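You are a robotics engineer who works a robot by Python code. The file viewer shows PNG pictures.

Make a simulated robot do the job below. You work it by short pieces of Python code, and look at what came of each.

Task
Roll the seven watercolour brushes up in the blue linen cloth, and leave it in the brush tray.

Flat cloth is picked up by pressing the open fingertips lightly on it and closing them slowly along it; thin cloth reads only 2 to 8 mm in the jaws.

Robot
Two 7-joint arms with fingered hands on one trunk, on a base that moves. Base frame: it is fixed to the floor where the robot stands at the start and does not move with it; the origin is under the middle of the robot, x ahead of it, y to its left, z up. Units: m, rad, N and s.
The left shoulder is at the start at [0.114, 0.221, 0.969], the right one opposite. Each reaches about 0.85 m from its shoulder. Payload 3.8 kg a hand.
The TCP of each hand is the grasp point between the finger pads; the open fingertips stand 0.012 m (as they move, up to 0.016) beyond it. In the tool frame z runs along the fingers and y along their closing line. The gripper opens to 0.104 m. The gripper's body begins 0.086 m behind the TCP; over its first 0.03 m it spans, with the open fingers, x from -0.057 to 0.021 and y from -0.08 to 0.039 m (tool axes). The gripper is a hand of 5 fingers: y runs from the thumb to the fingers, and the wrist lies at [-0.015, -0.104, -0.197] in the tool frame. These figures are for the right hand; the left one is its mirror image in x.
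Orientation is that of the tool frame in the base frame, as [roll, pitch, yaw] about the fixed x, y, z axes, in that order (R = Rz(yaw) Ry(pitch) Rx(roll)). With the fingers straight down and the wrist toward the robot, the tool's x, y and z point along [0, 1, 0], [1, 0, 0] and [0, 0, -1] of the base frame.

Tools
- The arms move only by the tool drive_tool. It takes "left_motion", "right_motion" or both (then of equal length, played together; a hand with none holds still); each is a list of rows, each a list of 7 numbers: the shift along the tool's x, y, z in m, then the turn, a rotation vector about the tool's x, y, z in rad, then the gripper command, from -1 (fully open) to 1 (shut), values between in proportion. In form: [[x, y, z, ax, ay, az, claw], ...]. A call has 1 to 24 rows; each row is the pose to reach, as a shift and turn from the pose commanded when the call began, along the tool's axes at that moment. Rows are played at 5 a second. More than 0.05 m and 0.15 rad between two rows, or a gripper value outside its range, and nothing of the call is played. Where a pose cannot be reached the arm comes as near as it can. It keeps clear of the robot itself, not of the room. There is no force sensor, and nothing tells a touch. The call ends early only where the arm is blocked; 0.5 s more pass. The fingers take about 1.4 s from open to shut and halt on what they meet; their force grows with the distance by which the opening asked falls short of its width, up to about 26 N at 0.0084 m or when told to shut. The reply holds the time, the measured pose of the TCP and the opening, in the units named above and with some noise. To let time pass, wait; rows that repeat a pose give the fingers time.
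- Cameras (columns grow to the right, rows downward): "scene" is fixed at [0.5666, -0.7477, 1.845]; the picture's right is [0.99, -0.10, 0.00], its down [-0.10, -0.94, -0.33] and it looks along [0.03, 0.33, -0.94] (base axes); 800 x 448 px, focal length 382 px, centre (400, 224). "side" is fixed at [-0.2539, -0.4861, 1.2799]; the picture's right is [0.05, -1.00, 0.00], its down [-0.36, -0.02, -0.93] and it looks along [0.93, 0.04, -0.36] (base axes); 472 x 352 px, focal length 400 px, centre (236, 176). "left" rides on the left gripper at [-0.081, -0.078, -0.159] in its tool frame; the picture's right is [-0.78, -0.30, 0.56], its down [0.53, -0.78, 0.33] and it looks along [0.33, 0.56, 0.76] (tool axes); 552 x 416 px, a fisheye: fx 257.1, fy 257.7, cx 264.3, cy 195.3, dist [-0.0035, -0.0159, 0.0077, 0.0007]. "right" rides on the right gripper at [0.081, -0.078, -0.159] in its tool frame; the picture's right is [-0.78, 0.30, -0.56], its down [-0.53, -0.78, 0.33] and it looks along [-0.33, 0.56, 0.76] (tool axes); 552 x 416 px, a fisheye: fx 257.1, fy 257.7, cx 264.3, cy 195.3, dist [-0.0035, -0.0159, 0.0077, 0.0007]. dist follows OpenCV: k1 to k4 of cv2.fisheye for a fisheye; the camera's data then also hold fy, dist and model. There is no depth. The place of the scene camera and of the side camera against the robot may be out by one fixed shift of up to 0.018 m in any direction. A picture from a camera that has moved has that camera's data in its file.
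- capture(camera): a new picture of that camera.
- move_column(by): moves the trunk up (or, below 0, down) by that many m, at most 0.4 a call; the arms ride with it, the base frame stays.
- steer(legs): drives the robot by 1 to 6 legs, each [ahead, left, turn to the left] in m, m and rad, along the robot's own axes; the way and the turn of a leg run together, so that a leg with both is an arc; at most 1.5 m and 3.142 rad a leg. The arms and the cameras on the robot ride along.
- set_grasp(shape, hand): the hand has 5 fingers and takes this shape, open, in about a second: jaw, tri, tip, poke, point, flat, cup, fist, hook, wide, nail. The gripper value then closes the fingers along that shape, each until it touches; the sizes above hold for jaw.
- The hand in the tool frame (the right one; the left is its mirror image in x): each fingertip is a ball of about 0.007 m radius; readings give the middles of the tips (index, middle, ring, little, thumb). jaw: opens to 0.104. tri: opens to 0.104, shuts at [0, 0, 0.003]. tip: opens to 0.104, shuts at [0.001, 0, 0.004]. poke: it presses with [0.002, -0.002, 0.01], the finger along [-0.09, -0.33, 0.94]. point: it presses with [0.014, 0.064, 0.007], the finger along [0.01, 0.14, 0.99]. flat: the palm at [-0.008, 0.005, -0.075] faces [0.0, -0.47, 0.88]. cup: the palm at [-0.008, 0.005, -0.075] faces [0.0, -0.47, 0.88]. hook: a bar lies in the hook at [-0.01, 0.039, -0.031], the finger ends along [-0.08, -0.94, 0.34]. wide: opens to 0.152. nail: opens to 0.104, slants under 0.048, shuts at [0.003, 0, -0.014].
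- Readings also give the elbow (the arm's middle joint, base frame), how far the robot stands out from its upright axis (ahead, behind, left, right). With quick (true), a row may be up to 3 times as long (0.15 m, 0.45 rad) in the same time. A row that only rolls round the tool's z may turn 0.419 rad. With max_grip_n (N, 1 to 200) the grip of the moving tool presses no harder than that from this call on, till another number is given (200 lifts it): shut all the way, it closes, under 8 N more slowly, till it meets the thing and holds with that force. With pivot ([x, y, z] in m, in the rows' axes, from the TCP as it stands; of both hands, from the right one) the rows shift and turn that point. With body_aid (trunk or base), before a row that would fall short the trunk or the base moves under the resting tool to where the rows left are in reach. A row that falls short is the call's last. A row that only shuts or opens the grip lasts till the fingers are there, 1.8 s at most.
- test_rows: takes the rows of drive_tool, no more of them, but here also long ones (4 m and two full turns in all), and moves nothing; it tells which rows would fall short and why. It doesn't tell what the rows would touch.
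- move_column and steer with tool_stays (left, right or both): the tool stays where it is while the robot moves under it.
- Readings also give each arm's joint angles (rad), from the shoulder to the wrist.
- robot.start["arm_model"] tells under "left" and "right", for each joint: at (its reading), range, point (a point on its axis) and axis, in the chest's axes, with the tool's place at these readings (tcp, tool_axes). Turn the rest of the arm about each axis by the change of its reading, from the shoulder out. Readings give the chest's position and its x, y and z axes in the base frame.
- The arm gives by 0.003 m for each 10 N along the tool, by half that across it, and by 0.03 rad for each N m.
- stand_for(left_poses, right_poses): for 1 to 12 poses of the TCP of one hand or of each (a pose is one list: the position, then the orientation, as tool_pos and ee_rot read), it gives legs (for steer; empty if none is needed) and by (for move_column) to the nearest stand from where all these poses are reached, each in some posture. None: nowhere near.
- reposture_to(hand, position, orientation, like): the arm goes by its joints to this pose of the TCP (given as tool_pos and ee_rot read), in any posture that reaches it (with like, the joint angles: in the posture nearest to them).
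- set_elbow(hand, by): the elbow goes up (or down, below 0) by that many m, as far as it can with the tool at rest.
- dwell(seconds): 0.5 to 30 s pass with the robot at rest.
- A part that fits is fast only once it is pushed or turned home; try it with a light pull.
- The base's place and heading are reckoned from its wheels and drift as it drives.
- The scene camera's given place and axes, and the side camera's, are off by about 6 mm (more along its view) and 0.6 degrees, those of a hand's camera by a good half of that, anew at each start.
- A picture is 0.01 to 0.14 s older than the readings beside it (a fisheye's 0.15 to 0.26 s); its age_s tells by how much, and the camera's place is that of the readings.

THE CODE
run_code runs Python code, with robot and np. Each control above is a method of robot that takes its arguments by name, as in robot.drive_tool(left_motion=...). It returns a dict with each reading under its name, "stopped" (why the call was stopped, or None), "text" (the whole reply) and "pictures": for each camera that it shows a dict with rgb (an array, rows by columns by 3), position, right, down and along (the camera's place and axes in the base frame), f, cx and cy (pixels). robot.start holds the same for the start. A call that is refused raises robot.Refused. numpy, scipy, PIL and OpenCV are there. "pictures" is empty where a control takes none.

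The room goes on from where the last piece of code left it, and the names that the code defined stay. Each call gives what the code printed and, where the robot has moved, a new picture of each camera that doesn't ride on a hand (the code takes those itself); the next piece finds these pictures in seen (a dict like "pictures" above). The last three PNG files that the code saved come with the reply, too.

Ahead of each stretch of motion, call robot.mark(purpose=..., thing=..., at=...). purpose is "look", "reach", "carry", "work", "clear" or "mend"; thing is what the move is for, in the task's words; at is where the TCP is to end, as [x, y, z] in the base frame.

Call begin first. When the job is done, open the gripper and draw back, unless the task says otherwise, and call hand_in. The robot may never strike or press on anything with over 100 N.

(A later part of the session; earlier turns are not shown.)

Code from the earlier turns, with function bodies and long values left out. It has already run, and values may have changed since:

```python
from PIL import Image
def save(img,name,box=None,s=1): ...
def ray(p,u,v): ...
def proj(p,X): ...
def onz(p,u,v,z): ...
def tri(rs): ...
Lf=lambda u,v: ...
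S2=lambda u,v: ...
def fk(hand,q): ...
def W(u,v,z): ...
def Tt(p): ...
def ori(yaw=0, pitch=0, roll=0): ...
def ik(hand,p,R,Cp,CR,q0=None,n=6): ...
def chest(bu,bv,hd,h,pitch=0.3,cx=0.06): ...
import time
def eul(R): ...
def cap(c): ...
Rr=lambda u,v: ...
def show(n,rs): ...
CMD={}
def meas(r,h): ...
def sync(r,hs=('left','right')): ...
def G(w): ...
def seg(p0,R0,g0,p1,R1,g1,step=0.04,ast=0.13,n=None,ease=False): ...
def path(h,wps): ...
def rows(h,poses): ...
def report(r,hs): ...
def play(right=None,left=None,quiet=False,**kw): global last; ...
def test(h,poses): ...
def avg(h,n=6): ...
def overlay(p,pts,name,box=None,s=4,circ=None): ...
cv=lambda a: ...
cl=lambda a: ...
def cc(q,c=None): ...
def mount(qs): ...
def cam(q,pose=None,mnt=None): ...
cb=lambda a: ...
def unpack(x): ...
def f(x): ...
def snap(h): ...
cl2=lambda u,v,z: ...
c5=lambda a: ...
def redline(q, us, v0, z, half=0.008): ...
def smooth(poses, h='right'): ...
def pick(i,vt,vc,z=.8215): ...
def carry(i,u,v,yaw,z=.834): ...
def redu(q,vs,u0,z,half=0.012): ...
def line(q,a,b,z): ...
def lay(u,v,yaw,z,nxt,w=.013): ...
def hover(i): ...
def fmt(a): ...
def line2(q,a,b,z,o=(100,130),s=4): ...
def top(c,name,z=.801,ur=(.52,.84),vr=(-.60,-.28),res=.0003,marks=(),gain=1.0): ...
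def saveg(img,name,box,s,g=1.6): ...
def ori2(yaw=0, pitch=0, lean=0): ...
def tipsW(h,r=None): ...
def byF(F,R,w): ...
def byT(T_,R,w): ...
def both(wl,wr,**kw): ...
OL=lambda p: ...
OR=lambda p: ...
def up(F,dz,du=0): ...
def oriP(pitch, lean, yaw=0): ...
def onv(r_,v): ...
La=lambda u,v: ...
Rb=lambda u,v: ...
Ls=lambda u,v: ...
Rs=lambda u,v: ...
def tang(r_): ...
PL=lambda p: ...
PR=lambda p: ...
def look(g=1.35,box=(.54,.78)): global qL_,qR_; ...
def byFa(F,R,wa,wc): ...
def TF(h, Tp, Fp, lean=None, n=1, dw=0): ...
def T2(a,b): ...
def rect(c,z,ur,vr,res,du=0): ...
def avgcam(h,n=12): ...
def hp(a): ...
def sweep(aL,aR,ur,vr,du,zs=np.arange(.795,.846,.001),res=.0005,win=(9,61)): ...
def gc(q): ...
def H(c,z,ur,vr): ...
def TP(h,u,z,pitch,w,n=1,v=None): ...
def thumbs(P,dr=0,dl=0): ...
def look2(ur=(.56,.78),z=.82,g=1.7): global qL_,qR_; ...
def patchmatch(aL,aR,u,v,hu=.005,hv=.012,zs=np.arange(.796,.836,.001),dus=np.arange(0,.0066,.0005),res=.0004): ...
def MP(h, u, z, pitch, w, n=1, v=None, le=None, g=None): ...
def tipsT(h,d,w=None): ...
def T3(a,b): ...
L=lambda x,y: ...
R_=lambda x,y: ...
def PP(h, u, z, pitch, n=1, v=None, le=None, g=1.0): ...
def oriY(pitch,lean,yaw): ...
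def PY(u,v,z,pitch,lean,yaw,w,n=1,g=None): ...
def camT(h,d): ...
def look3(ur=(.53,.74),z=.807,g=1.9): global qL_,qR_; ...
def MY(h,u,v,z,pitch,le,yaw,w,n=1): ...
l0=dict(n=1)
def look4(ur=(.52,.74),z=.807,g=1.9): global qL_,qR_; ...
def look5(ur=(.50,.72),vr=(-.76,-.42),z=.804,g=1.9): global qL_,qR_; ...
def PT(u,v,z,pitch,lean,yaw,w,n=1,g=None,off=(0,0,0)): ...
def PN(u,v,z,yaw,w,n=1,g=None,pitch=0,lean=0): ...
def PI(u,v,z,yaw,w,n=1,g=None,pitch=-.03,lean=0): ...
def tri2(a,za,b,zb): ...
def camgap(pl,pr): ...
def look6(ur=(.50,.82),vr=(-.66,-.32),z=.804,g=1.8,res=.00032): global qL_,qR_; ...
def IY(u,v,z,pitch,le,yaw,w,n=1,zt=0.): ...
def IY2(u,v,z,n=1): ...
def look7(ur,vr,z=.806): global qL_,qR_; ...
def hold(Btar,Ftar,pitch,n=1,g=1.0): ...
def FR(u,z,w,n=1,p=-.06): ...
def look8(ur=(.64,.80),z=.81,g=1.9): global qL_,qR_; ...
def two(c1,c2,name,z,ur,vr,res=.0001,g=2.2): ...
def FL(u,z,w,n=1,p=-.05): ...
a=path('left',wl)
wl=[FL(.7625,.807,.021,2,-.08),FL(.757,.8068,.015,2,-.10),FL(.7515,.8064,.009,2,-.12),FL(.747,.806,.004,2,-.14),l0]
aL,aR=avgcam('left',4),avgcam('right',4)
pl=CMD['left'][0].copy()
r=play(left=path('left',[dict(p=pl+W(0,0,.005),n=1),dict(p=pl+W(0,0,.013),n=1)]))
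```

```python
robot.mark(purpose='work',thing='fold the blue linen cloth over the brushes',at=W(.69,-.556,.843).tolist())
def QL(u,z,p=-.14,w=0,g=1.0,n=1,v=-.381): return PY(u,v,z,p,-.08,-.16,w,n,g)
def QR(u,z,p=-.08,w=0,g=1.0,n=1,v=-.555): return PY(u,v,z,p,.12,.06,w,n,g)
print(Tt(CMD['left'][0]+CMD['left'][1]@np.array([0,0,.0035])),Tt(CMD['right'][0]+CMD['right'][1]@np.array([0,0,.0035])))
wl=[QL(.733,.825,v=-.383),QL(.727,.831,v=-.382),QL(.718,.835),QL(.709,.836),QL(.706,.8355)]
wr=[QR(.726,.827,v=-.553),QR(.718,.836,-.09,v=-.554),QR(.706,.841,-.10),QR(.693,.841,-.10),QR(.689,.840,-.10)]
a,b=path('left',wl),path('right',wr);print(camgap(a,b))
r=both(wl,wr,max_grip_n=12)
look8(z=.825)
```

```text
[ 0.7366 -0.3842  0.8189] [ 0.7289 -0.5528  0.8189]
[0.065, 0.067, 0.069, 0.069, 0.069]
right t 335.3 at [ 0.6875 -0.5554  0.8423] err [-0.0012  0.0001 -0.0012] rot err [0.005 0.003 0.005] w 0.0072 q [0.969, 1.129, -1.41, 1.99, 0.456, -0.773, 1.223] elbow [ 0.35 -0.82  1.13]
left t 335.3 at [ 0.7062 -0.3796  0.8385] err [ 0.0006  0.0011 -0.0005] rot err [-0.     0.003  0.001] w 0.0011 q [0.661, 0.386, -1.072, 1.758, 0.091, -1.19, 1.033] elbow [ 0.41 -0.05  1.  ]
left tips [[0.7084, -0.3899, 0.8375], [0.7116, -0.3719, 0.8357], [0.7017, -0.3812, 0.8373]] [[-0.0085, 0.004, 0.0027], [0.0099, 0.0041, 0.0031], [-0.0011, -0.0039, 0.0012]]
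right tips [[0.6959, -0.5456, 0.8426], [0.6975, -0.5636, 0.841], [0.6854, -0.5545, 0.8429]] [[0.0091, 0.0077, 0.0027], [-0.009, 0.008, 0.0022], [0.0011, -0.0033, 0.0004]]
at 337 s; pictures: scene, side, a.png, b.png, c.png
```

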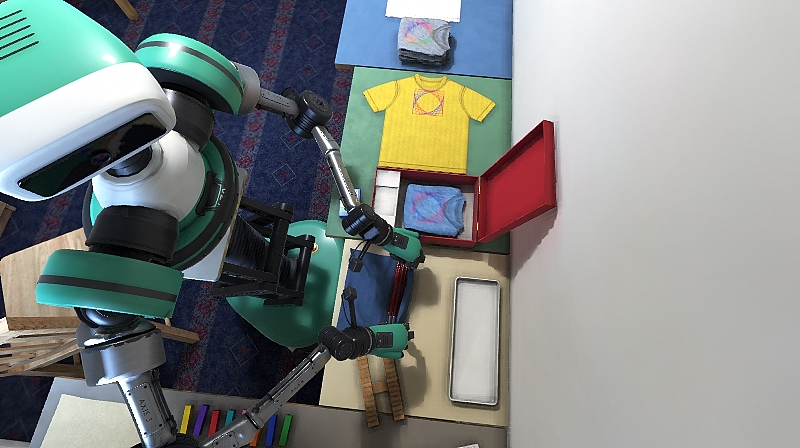

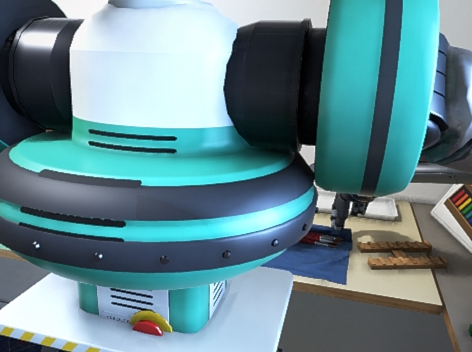

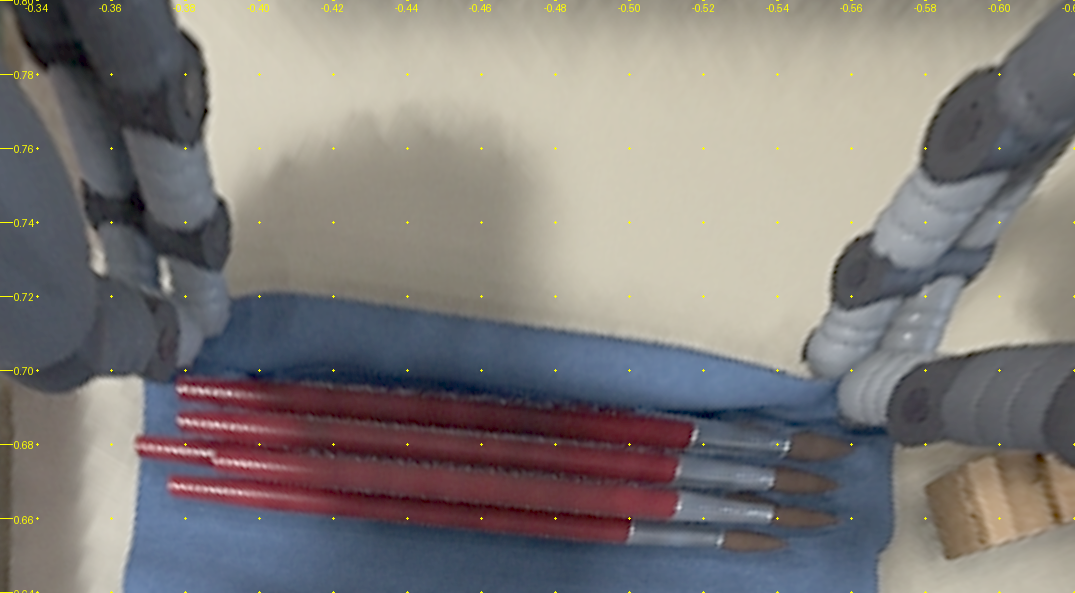

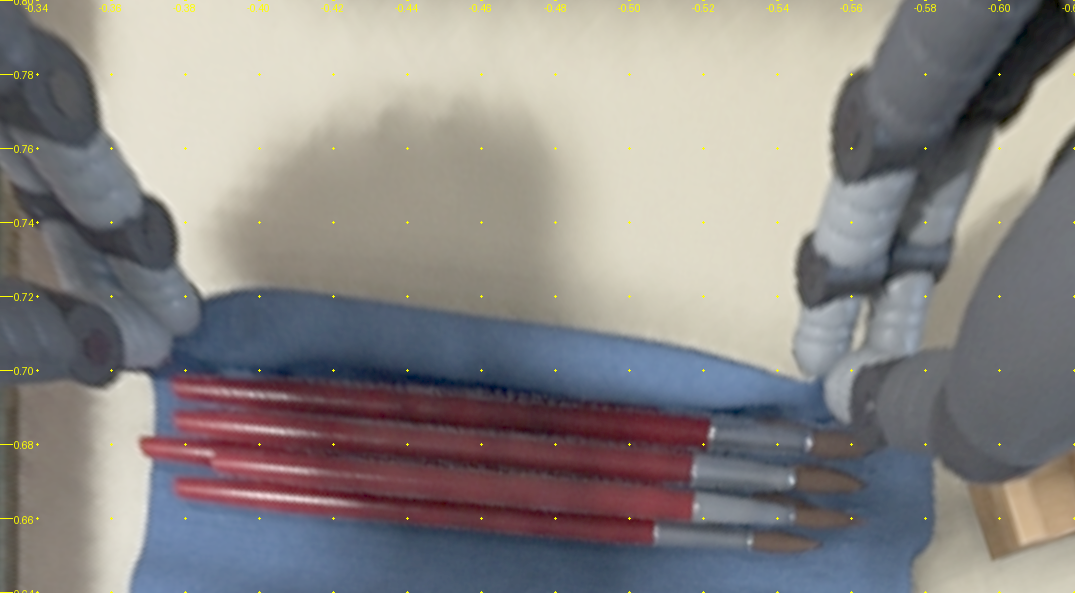

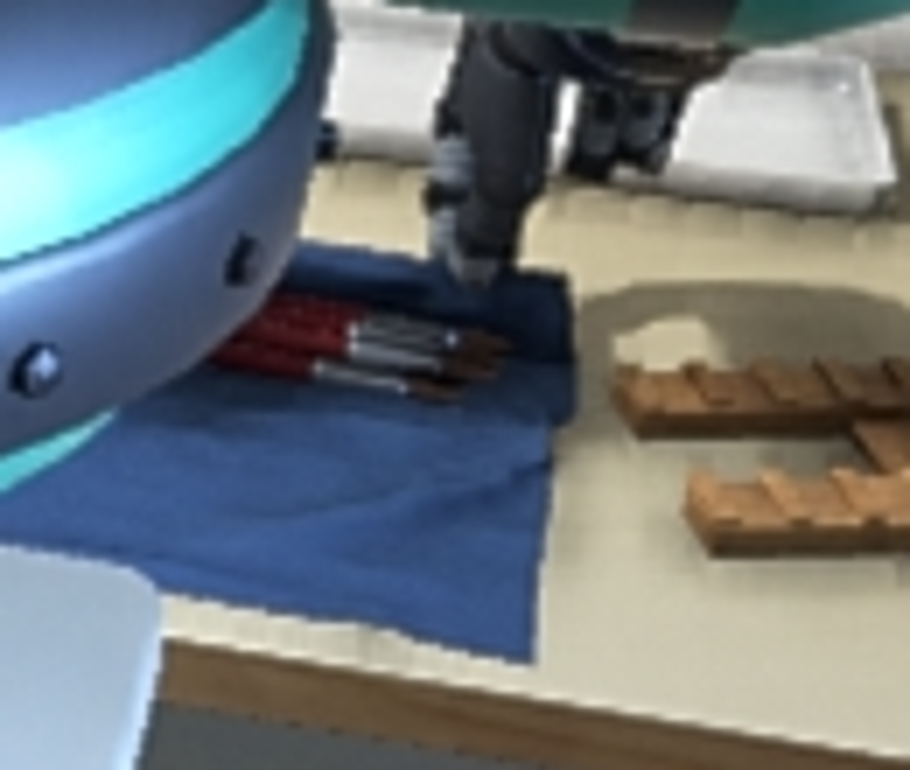

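```python
robot.mark(purpose='work',thing='fold the blue linen cloth over the brushes',at=W(.668,-.556,.833).tolist())
wl=[QL(.701,.834),QL(.696,.8315),QL(.692,.830)]
wr=[QR(.682,.838,-.10),QR(.674,.834,-.10),QR(.669,.830,-.10)]
r=both(wl,wr,max_grip_n=12)
look8(ur=(.62,.76),z=.82)
```

```text
right t 338.0 at [ 0.6681 -0.5561  0.8325] err [-0.0005 -0.0006 -0.001 ] rot err [0.005 0.001 0.004] w 0.0072 q [0.92, 1.162, -1.412, 2.042, 0.382, -0.773, 1.279] elbow [ 0.34 -0.83  1.13]
left t 338.0 at [ 0.6916 -0.3792  0.8336] err [0.     0.0015 0.0001] rot err [-0.002  0.003  0.001] w 0.0011 q [0.646, 0.403, -1.098, 1.796, 0.066, -1.204, 1.068] elbow [ 0.41 -0.04  1.  ]
left tips [[0.6944, -0.3899, 0.832], [0.6976, -0.3719, 0.8302], [0.6877, -0.3812, 0.8318]] [[-0.0085, 0.004, 0.0027], [0.0099, 0.0041, 0.0031], [-0.0011, -0.0039, 0.0012]]
right tips [[0.6759, -0.5456, 0.8326], [0.6775, -0.5636, 0.831], [0.6654, -0.5545, 0.8329]] [[0.0091, 0.0077, 0.0027], [-0.009, 0.008, 0.0022], [0.0011, -0.0033, 0.0004]]
at 338 s; pictures: scene, side, a.png, b.png, c.png
```

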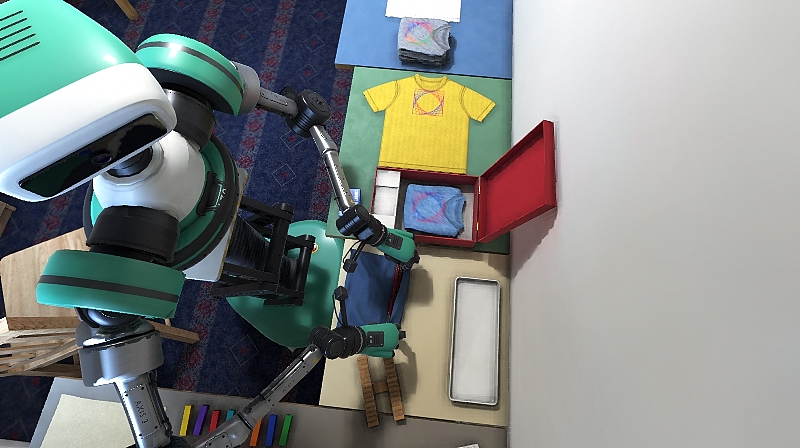

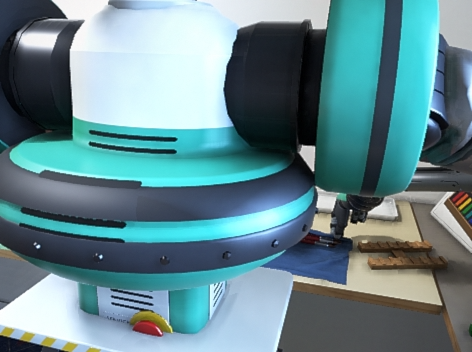

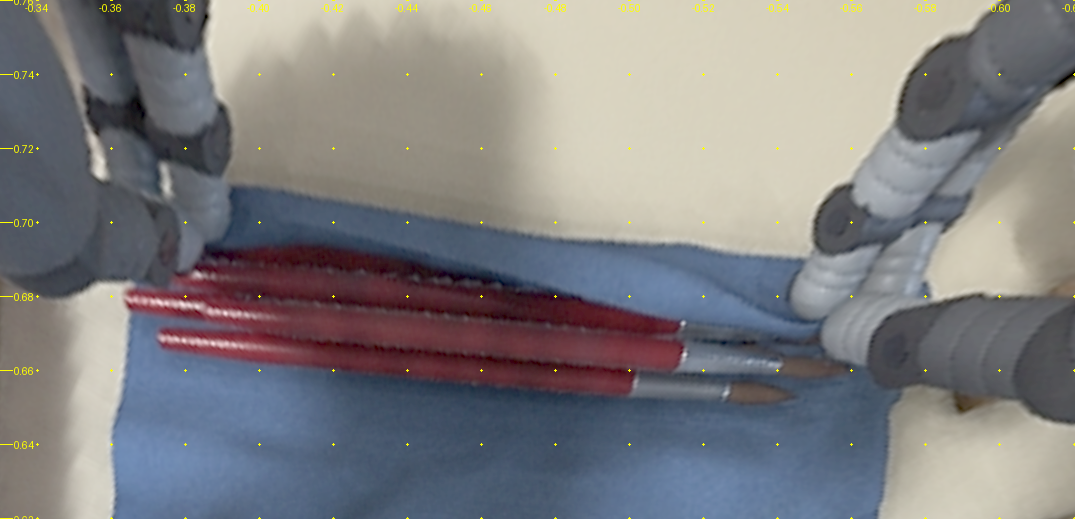

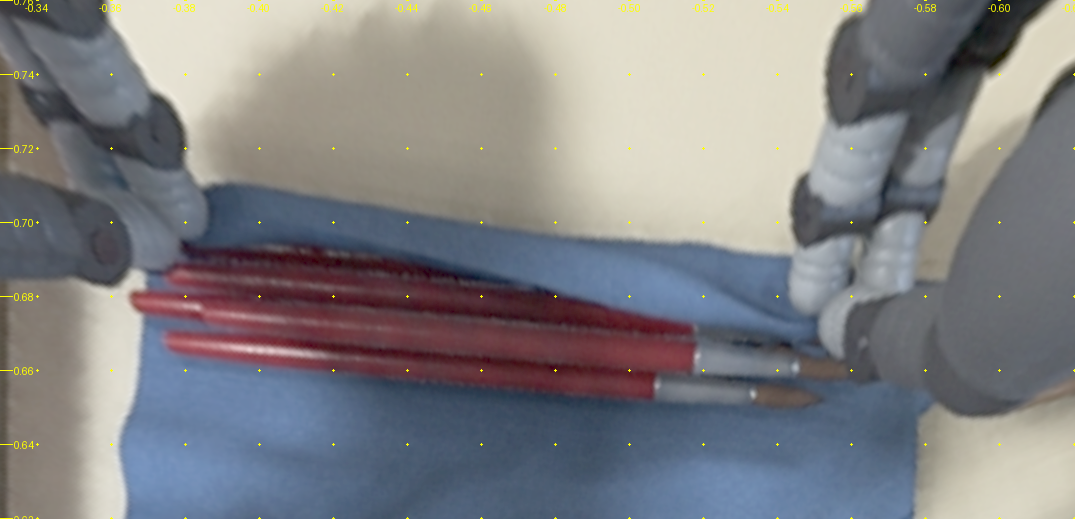

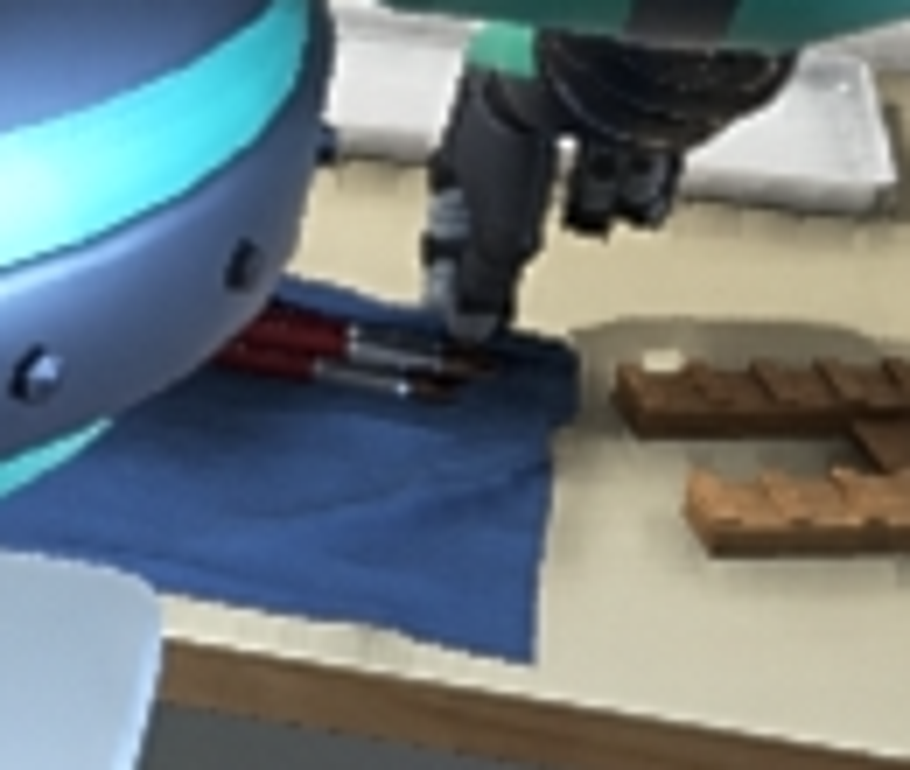

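```python
wl=[QL(.686,.8295,-.10,.008,None),QL(.679,.829,-.05,.014,None),QL(.668,.8285,0,.016,None),QL(.655,.828,0,.016,None),QL(.648,.834,0,.016,None),QL(.648,.848,0,.016,None)]
print(camgap(path('left',wl),path('right',[l0])))
r=play(left=path('left',wl),max_grip_n=26)
look8(ur=(.62,.76),z=.82)
```

```text
[0.068, 0.067, 0.065, 0.065, 0.066, 0.07]
left t 339.6 at [ 0.6478 -0.3813  0.8516] err [-0.0002 -0.0006  0.0001] rot err [-0.005  0.001 -0.   ] w 0.017 q [0.637, 0.401, -1.072, 1.916, 0.188, -1.398, 1.035] elbow [ 0.41 -0.04  0.99]
at 340 s; pictures: scene, side, a.png, b.png, c.png
```

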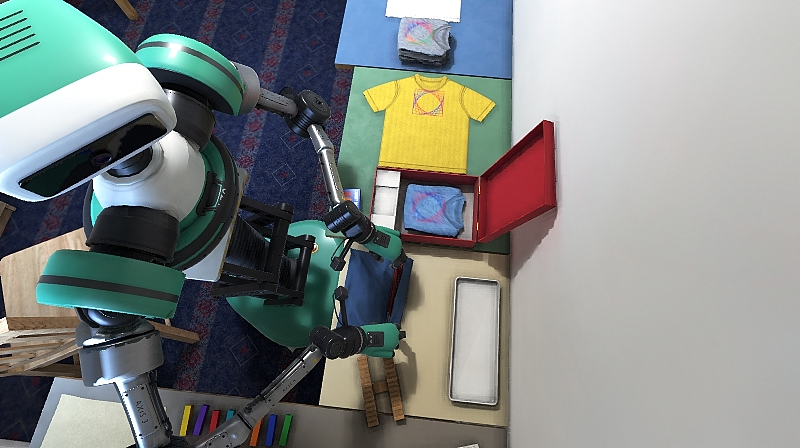

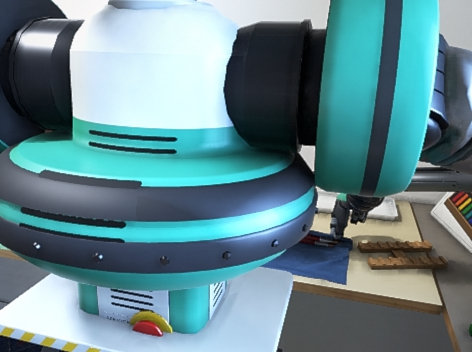

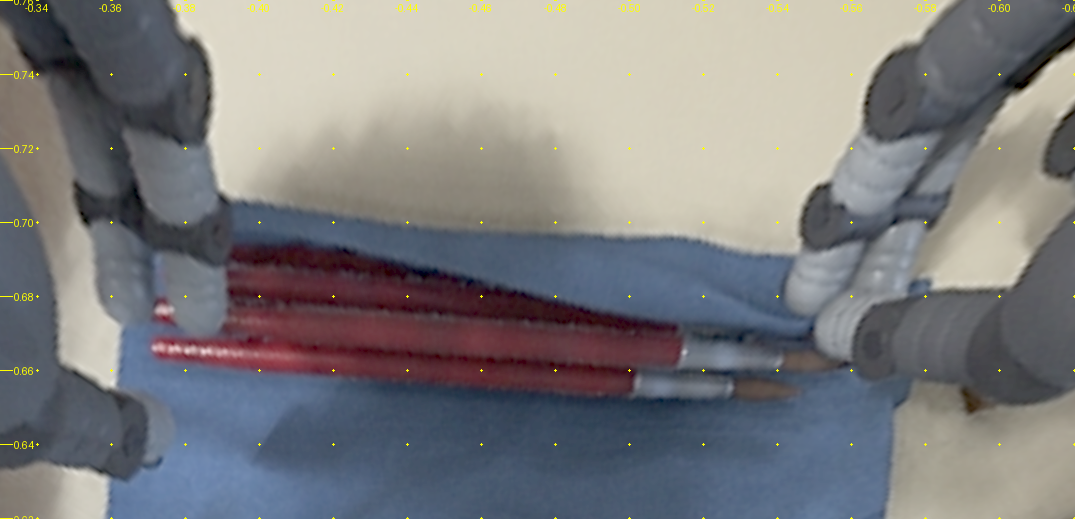

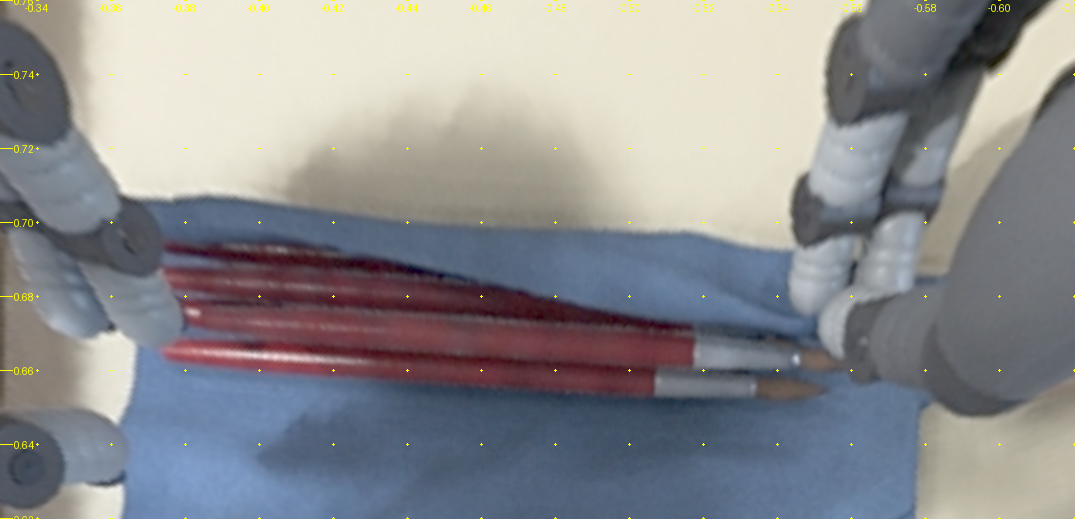

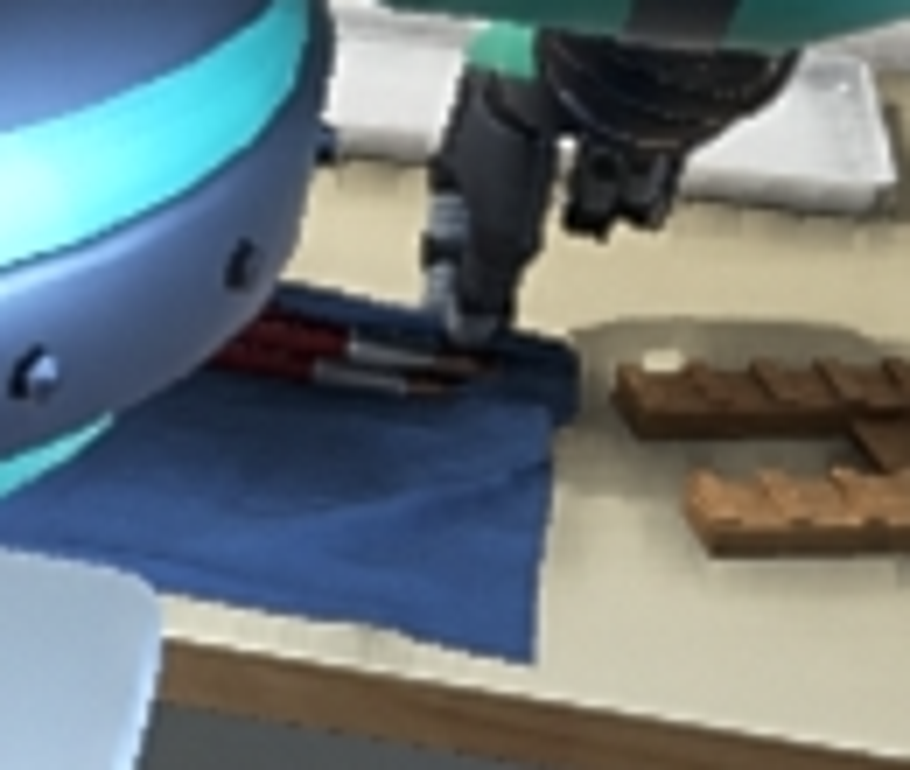

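```python
aL,aR=avgcam('left',8),avgcam('right',8)
top(aL,'a.png',z=.822,ur=(.65,.73),vr=(-.60,-.35),res=.0002,gain=2.4)
top(aR,'b.png',z=.822,ur=(.65,.73),vr=(-.60,-.35),res=.0002,gain=2.4)
cs=cap('scene');cs=dict(cs);cs['rgb']=np.mean([cap('scene')['rgb'].astype(float) for _ in range(8)],0).astype(np.uint8)
top(cs,'c.png',z=.822,ur=(.62,.76),vr=(-.60,-.35),res=.0002,gain=2.)
print(Tt(aL['position']),Tt(aR['position']),Tt(cs['position']))
```

```text
[ 0.5602 -0.4355  1.0165] [ 0.5749 -0.4986  0.9917] [ 0.7082 -0.6154  1.845 ]
at 340 s; pictures: a.png, b.png, c.png
```

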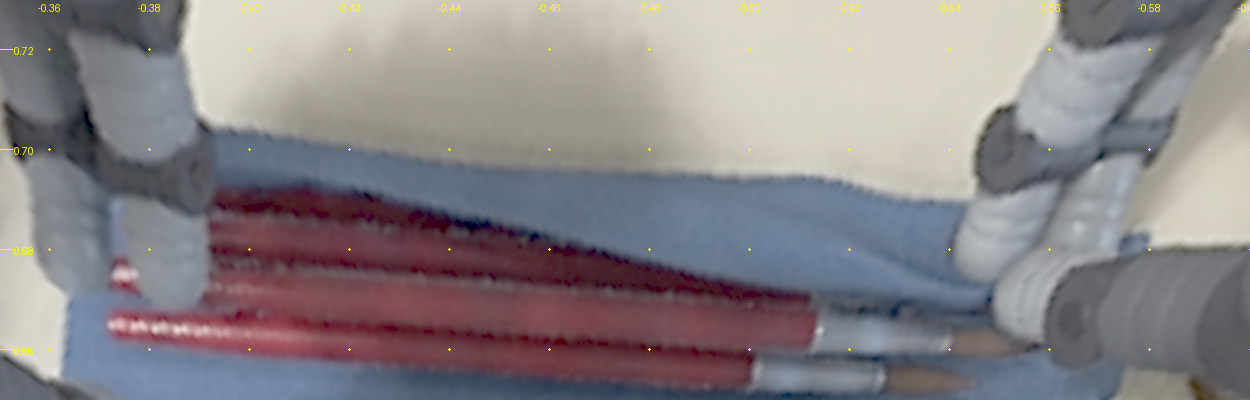

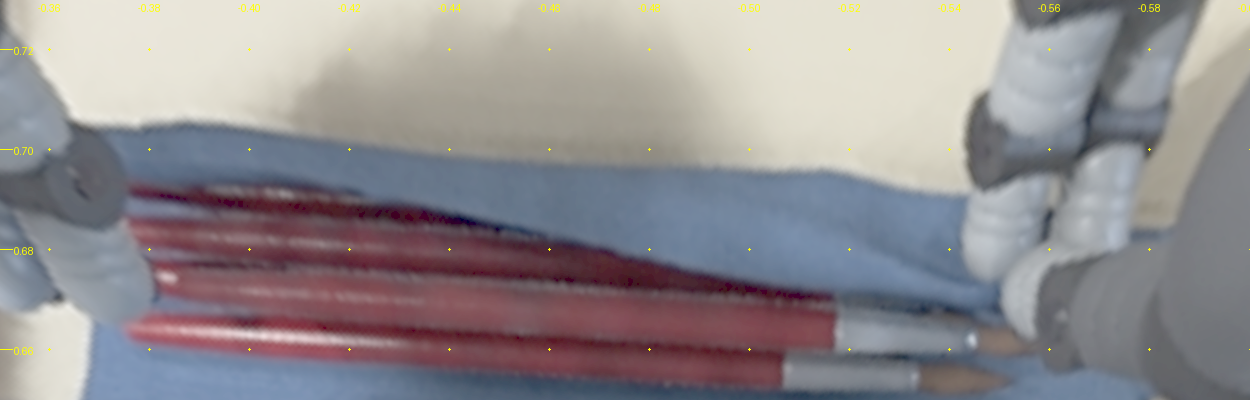

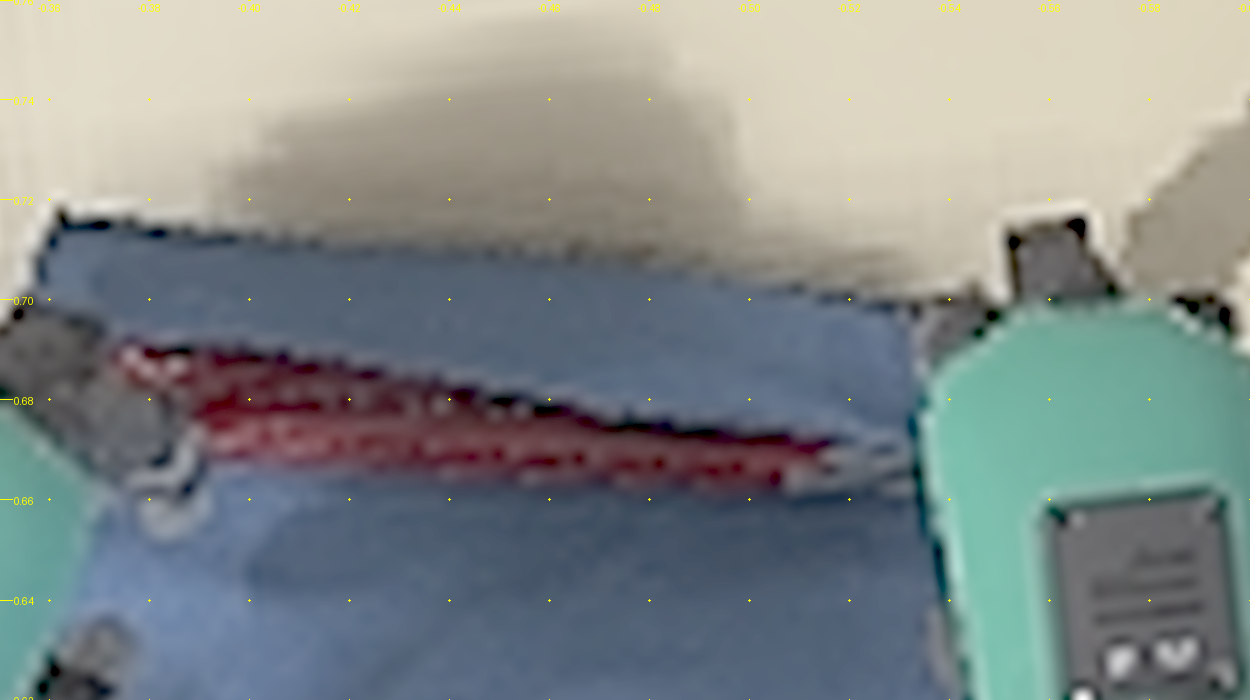

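```python
robot.mark(purpose='mend',thing='curled hem of the blue linen cloth',at=W(.70,-.42,.82).tolist())
def SL(u,z,p=.42,v=-.412,w=.034,n=1,le=.08): return MY('left',u,v,z,p,le,-.08,w,n)
wl=[SL(.69,.856,.14,-.382,.024),SL(.715,.85,.28,-.395,.032),SL(.729,.835,.40,-.408),SL(.729,.818),SL(.727,.810),SL(.722,.809)]
w2=[SL(.7175,.8105),SL(.7145,.816),SL(.711,.822),SL(.706,.8268),SL(.700,.8295)]
w3=[SL(.690,.830),SL(.678,.830),SL(.666,.8295),SL(.657,.829)]
a=path('left',wl+w2+w3);print(camgap(a,path('right',[l0])));test('left',a)
print([tipsT('left',d) for d in (wl[-1],w2[-1])])
```

```text
[0.077, 0.106, 0.131, 0.131, 0.128, 0.123, 0.118, 0.116, 0.114, 0.11, 0.106, 0.096, 0.085, 0.075, 0.067]
every row is in reach
left fingertips at the last pose, as now bent (base frame): [[0.546, -0.552, 0.834], [0.55, -0.536, 0.833], [0.559, -0.516, 0.895], [0.564, -0.505, 0.901], [0.521, -0.536, 0.847]]
[[[0.7212, -0.4295, 0.8103], [0.722, -0.412, 0.809], [0.6783, -0.4172, 0.8301]], [[0.6992, -0.4295, 0.8308], [0.7, -0.412, 0.8295], [0.6563, -0.4172, 0.8506]]]
at 340 s; pictures: scene, side
```

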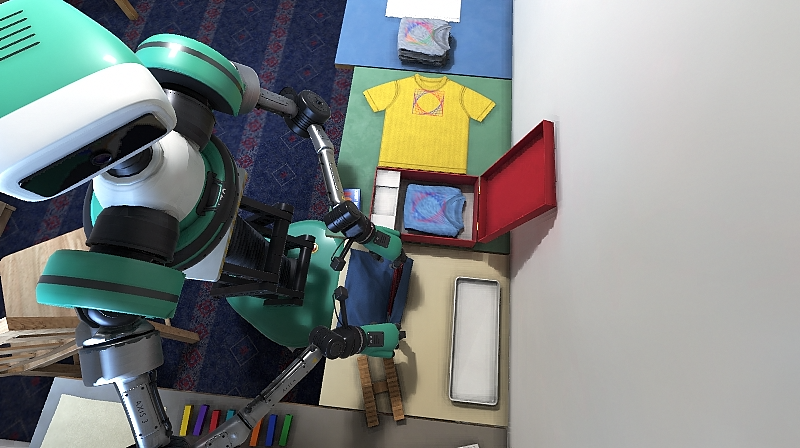

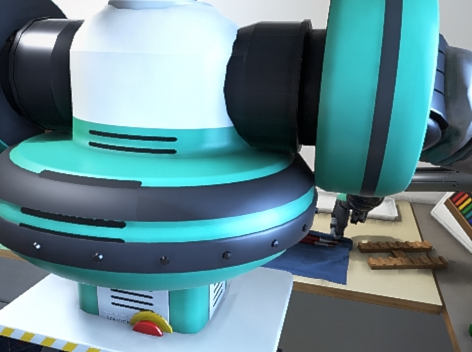

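```python
def SL(u,z,p=.42,v=-.412,w=.042,n=1,le=.08): return MY('left',u,v,z,p,le,-.08,w,n)
wl=[SL(.69,.856,.14,-.382,.026),SL(.715,.85,.28,-.395,.036),SL(.729,.835,.40,-.408),SL(.729,.818),SL(.728,.811),l0]
r=play(left=path('left',wl));print(r['left_fingertips'])
def look9(z=.815,ur=(.64,.75)):
    global aL,aR
    time.sleep(.4);aL,aR=avgcam('left',5),avgcam('right',5)
    top(aL,'a.png',z=z,ur=ur,vr=(-.60,-.34),res=.00021,gain=2.3)
    top(aR,'b.png',z=z,ur=ur,vr=(-.60,-.34),res=.00021,gain=2.3)
    s=cap('side');Image.fromarray(s['rgb']).crop((270,205,380,285)).resize((880,640),Image.BICUBIC).save('c.png')
    print(Tt(aL['position']),Tt(aR['position']))
look9()
```

```text
Traceback (most recent call last):
  File "code181", line 4, in <module>
    r=play(left=path('left',wl));print(r['left_fingertips'])
  File "code9", line 38, in play
    r=robot.drive_tool(**{h+'_motion':rows(h,v[i:i+sz]) for h,v in d.items()},**kw)
Refused: row 1 steps farther than a row can; nothing moved
at 340 s; pictures: scene, side
```

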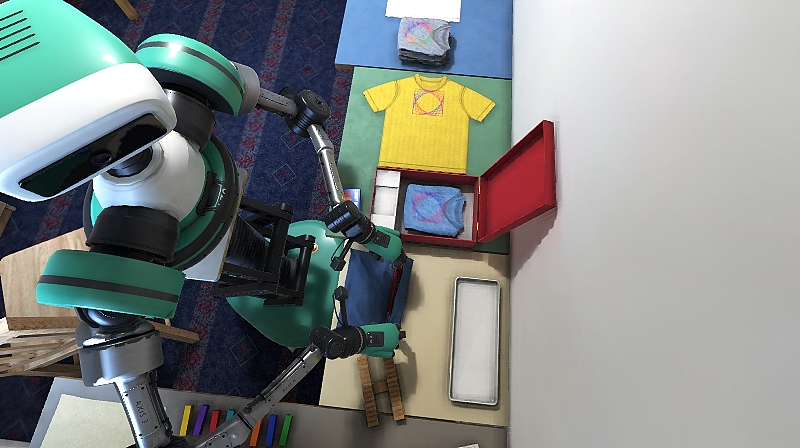

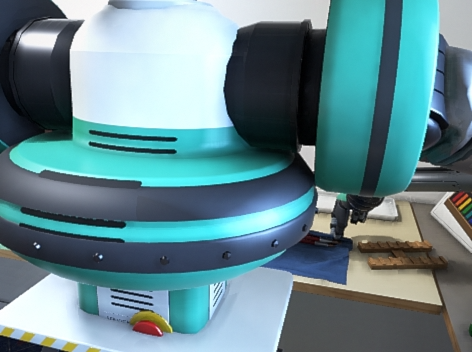

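```python
wl=[SL(.69,.856,.14,-.382,.026,n=2),SL(.715,.85,.28,-.395,.036),SL(.729,.835,.40,-.408),SL(.729,.818),SL(.728,.811),l0]
r=play(left=path('left',wl));print(r['left_fingertips'])
def look9(z=.815,ur=(.64,.75)):
    global aL,aR
    time.sleep(.4);aL,aR=avgcam('left',5),avgcam('right',5)
    top(aL,'a.png',z=z,ur=ur,vr=(-.60,-.34),res=.00021,gain=2.3)
    top(aR,'b.png',z=z,ur=ur,vr=(-.60,-.34),res=.00021,gain=2.3)
    s=cap('side');Image.fromarray(s['rgb']).crop((270,205,380,285)).resize((880,640),Image.BICUBIC).save('c.png')
    print(Tt(aL['position']),Tt(aR['position']))
look9()
```

```text
left t 341.2 at [ 0.7029 -0.4196  0.826 ] err [-0.0008 -0.0011 -0.0007] rot err [-0.005  0.001  0.002] w 0.0415 q [0.874, 0.045, -0.956, 1.22, 0.538, -1.489, 0.836] elbow [ 0.47 -0.15  1.03]
[[-0.0098, 0.0278, 0.0042], [0.008, 0.0281, 0.004], [0.0248, -0.0075, -0.0552], [0.0357, -0.0082, -0.0621], [0.0002, -0.029, 0.0033]]
[ 0.6944 -0.486   1.0091] [ 0.5749 -0.4986  0.9917]
at 341 s; pictures: scene, side, a.png, b.png, c.png
```

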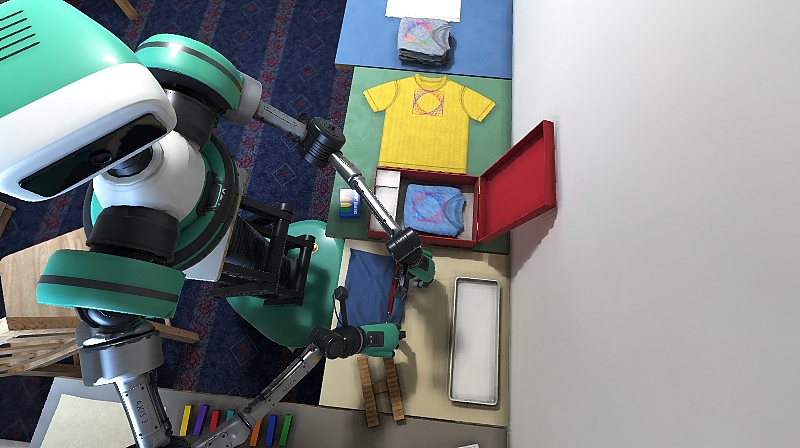

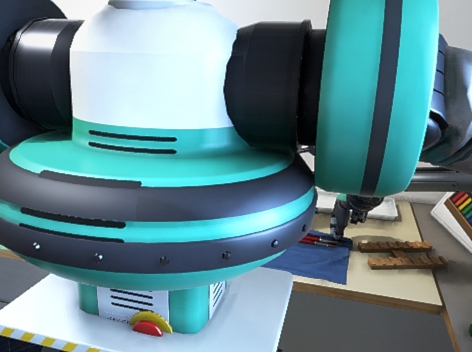

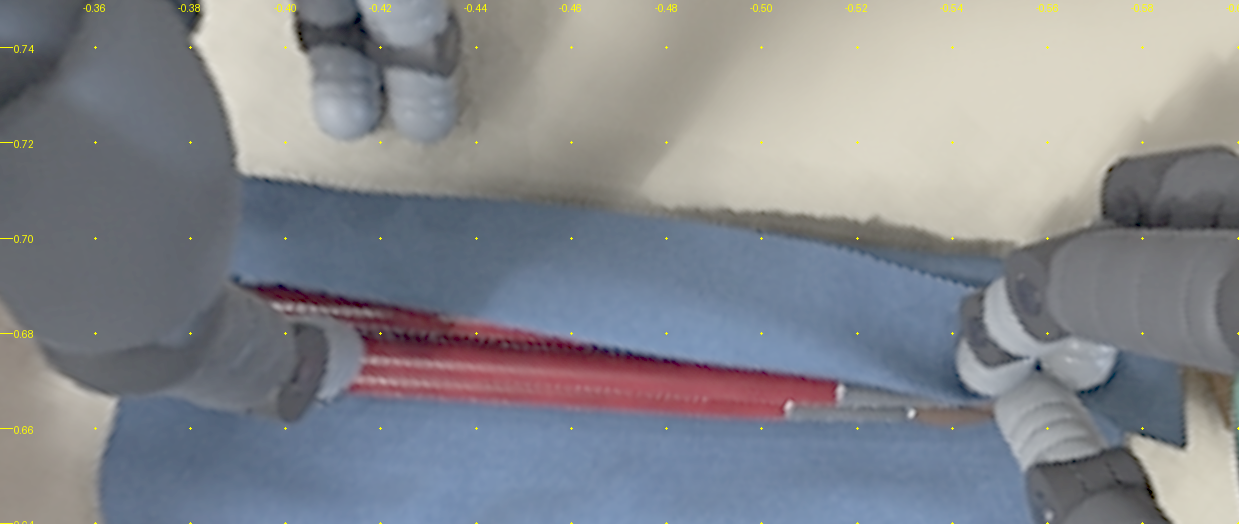

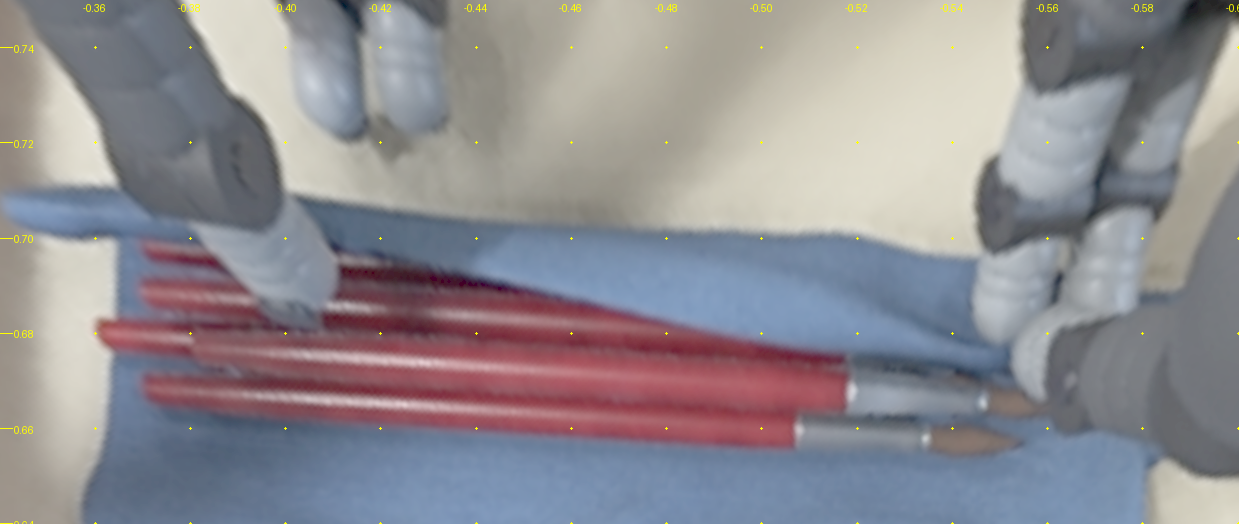

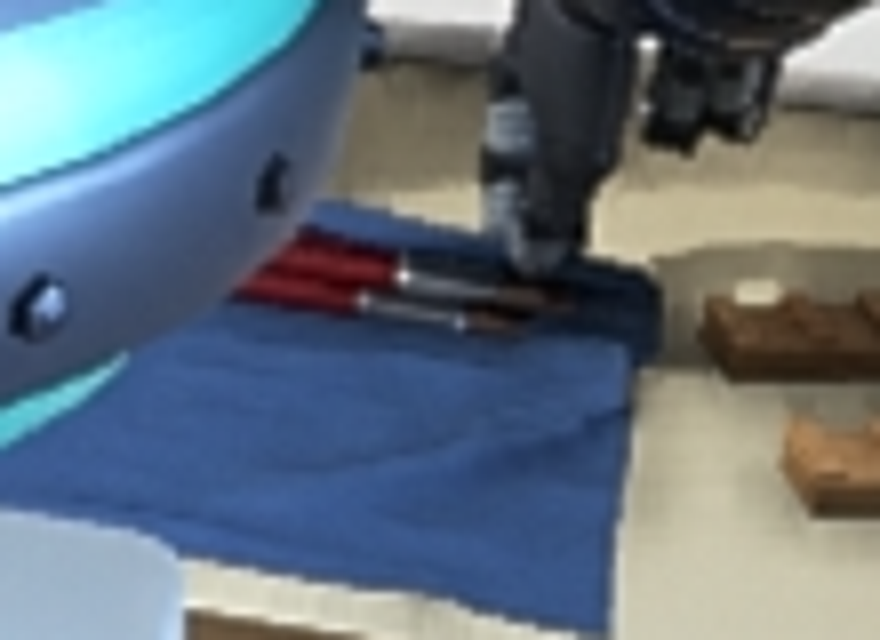

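```python
w2=[SL(.724,.8082),SL(.718,.808),SL(.7142,.8082),SL(.714,.812),SL(.7125,.818),SL(.709,.824),SL(.704,.829),SL(.698,.8315),l0]
r=play(left=path('left',w2));print(r['left_fingertips'])
look9(z=.825)
```

```text
left t 343.2 at [ 0.6733 -0.4168  0.847 ] err [-0.0004  0.0017 -0.0002] rot err [-0.006 -0.002  0.003] w 0.0415 q [0.826, 0.099, -0.956, 1.417, 0.525, -1.59, 0.906] elbow [ 0.46 -0.13  1.02]
[[-0.0098, 0.0278, 0.0042], [0.008, 0.0281, 0.004], [0.0248, -0.0075, -0.0552], [0.0357, -0.0082, -0.0621], [0.0002, -0.029, 0.0033]]
[ 0.6644 -0.486   1.0296] [ 0.5749 -0.4986  0.9917]
at 343 s; pictures: scene, side, a.png, b.png, c.png
```

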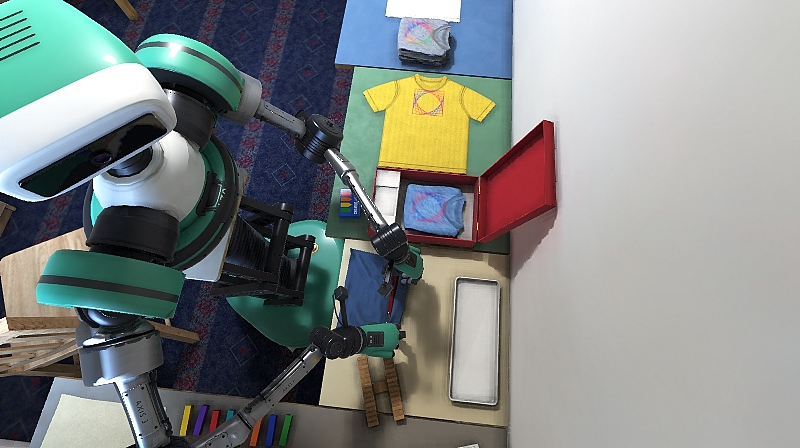

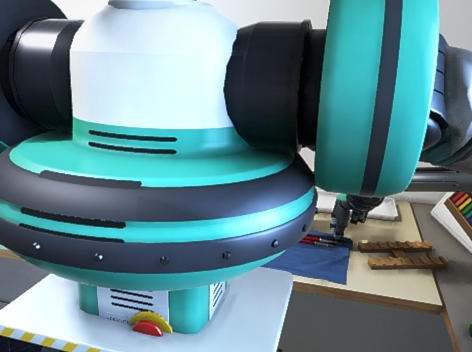

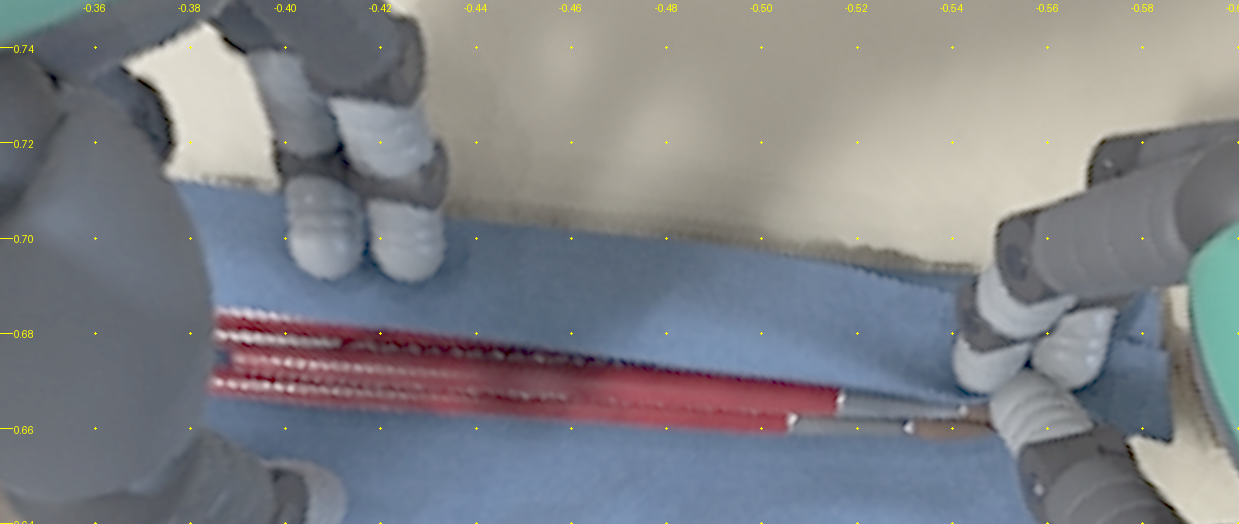

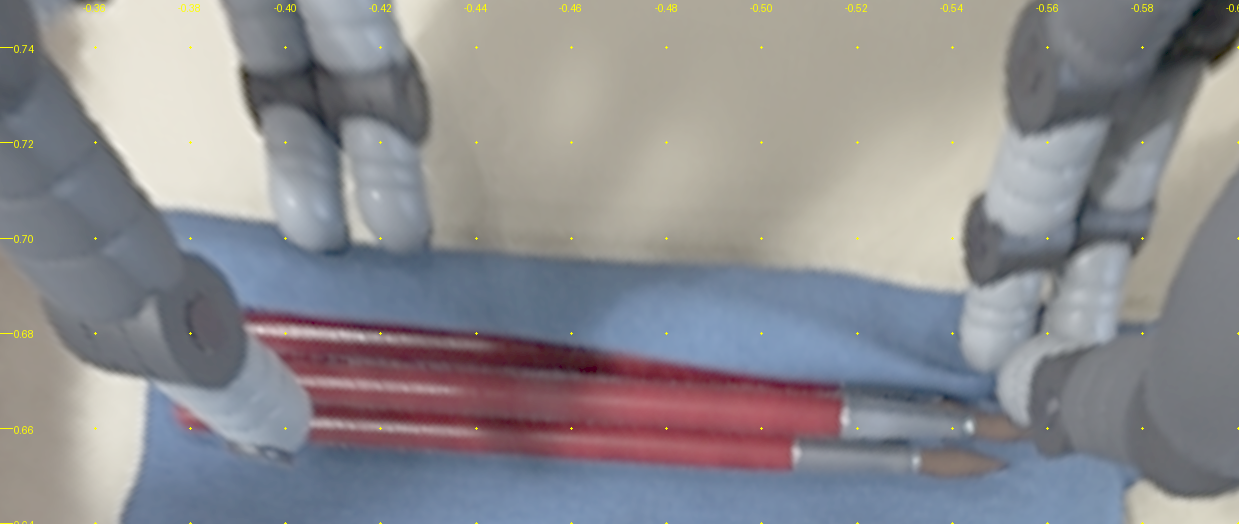

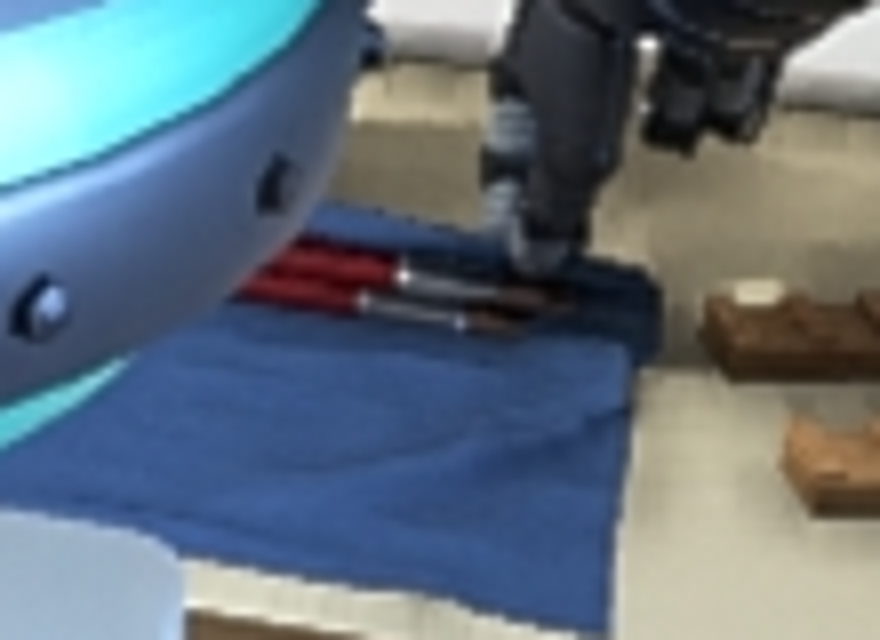

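```python
robot.mark(purpose='mend',thing='curled hem of the blue linen cloth',at=W(.72,-.475,.83).tolist())
wl=[SL(.703,.839),SL(.725,.840,v=-.425,le=.11),SL(.748,.832,v=-.445,le=.15),SL(.756,.820,v=-.458,le=.18),SL(.756,.813,v=-.462,le=.18),l0]
wr=[l0,QR(.673,.834,-.10),QR(.682,.840,-.10),QR(.694,.843,-.10),QR(.703,.842,-.10),l0]
a,b=path('left',wl),path('right',wr);print(camgap(a,b))
print(robot.test_rows(left_motion=rows('left',a),right_motion=rows('right',b))['text'][:200])
r=both(wl,wr,max_grip_n=12)
look9(z=.82,ur=(.65,.77))
```

```text
[0.109, 0.126, 0.138, 0.133, 0.124, 0.124]
every row is in reach
left fingertips at the last pose, as now bent (base frame): [[0.641, -0.624, 0.816], [0.645, -0.607, 0.814], [0.643, -0.578, 0.878], [0.648, -0.567, 0.883], [0.593, -0.6, 0.839]]
right t 344.9 at [ 0.7019 -0.5556  0.8478] err [-0.0008 -0.0002  0.0023] rot err [-0.002  0.003  0.001] w 0.0072 q [1.016, 1.105, -1.435, 1.95, 0.487, -0.763, 1.206] elbow [ 0.36 -0.82  1.13]
left t 344.9 at [ 0.7299 -0.4668  0.8285] err [-0.0022  0.0012 -0.0009] rot err [-0.005 -0.003 -0.001] w 0.0415 q [1.014, -0.073, -1.047, 0.941, 0.684, -1.312, 0.88] elbow [ 0.49 -0.18  1.06]
left tips [[0.7556, -0.4804, 0.8159], [0.7561, -0.4628, 0.8131], [0.7044, -0.4662, 0.8383]] [[-0.0098, 0.0278, 0.0042], [0.008, 0.0281, 0.004], [0.0002, -0.029, 0.0033]]
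right tips [[0.7099, -0.5456, 0.8446], [0.7115, -0.5636, 0.843], [0.6994, -0.5545, 0.8449]] [[0.0091, 0.0077, 0.0027], [-0.009, 0.008, 0.0022], [0.0011, -0.0033, 0.0004]]
[ 0.7265 -0.519   1.0173] [ 0.6089 -0.4986  1.0037]
at 345 s; pictures: scene, side, a.png, b.png, c.png
```

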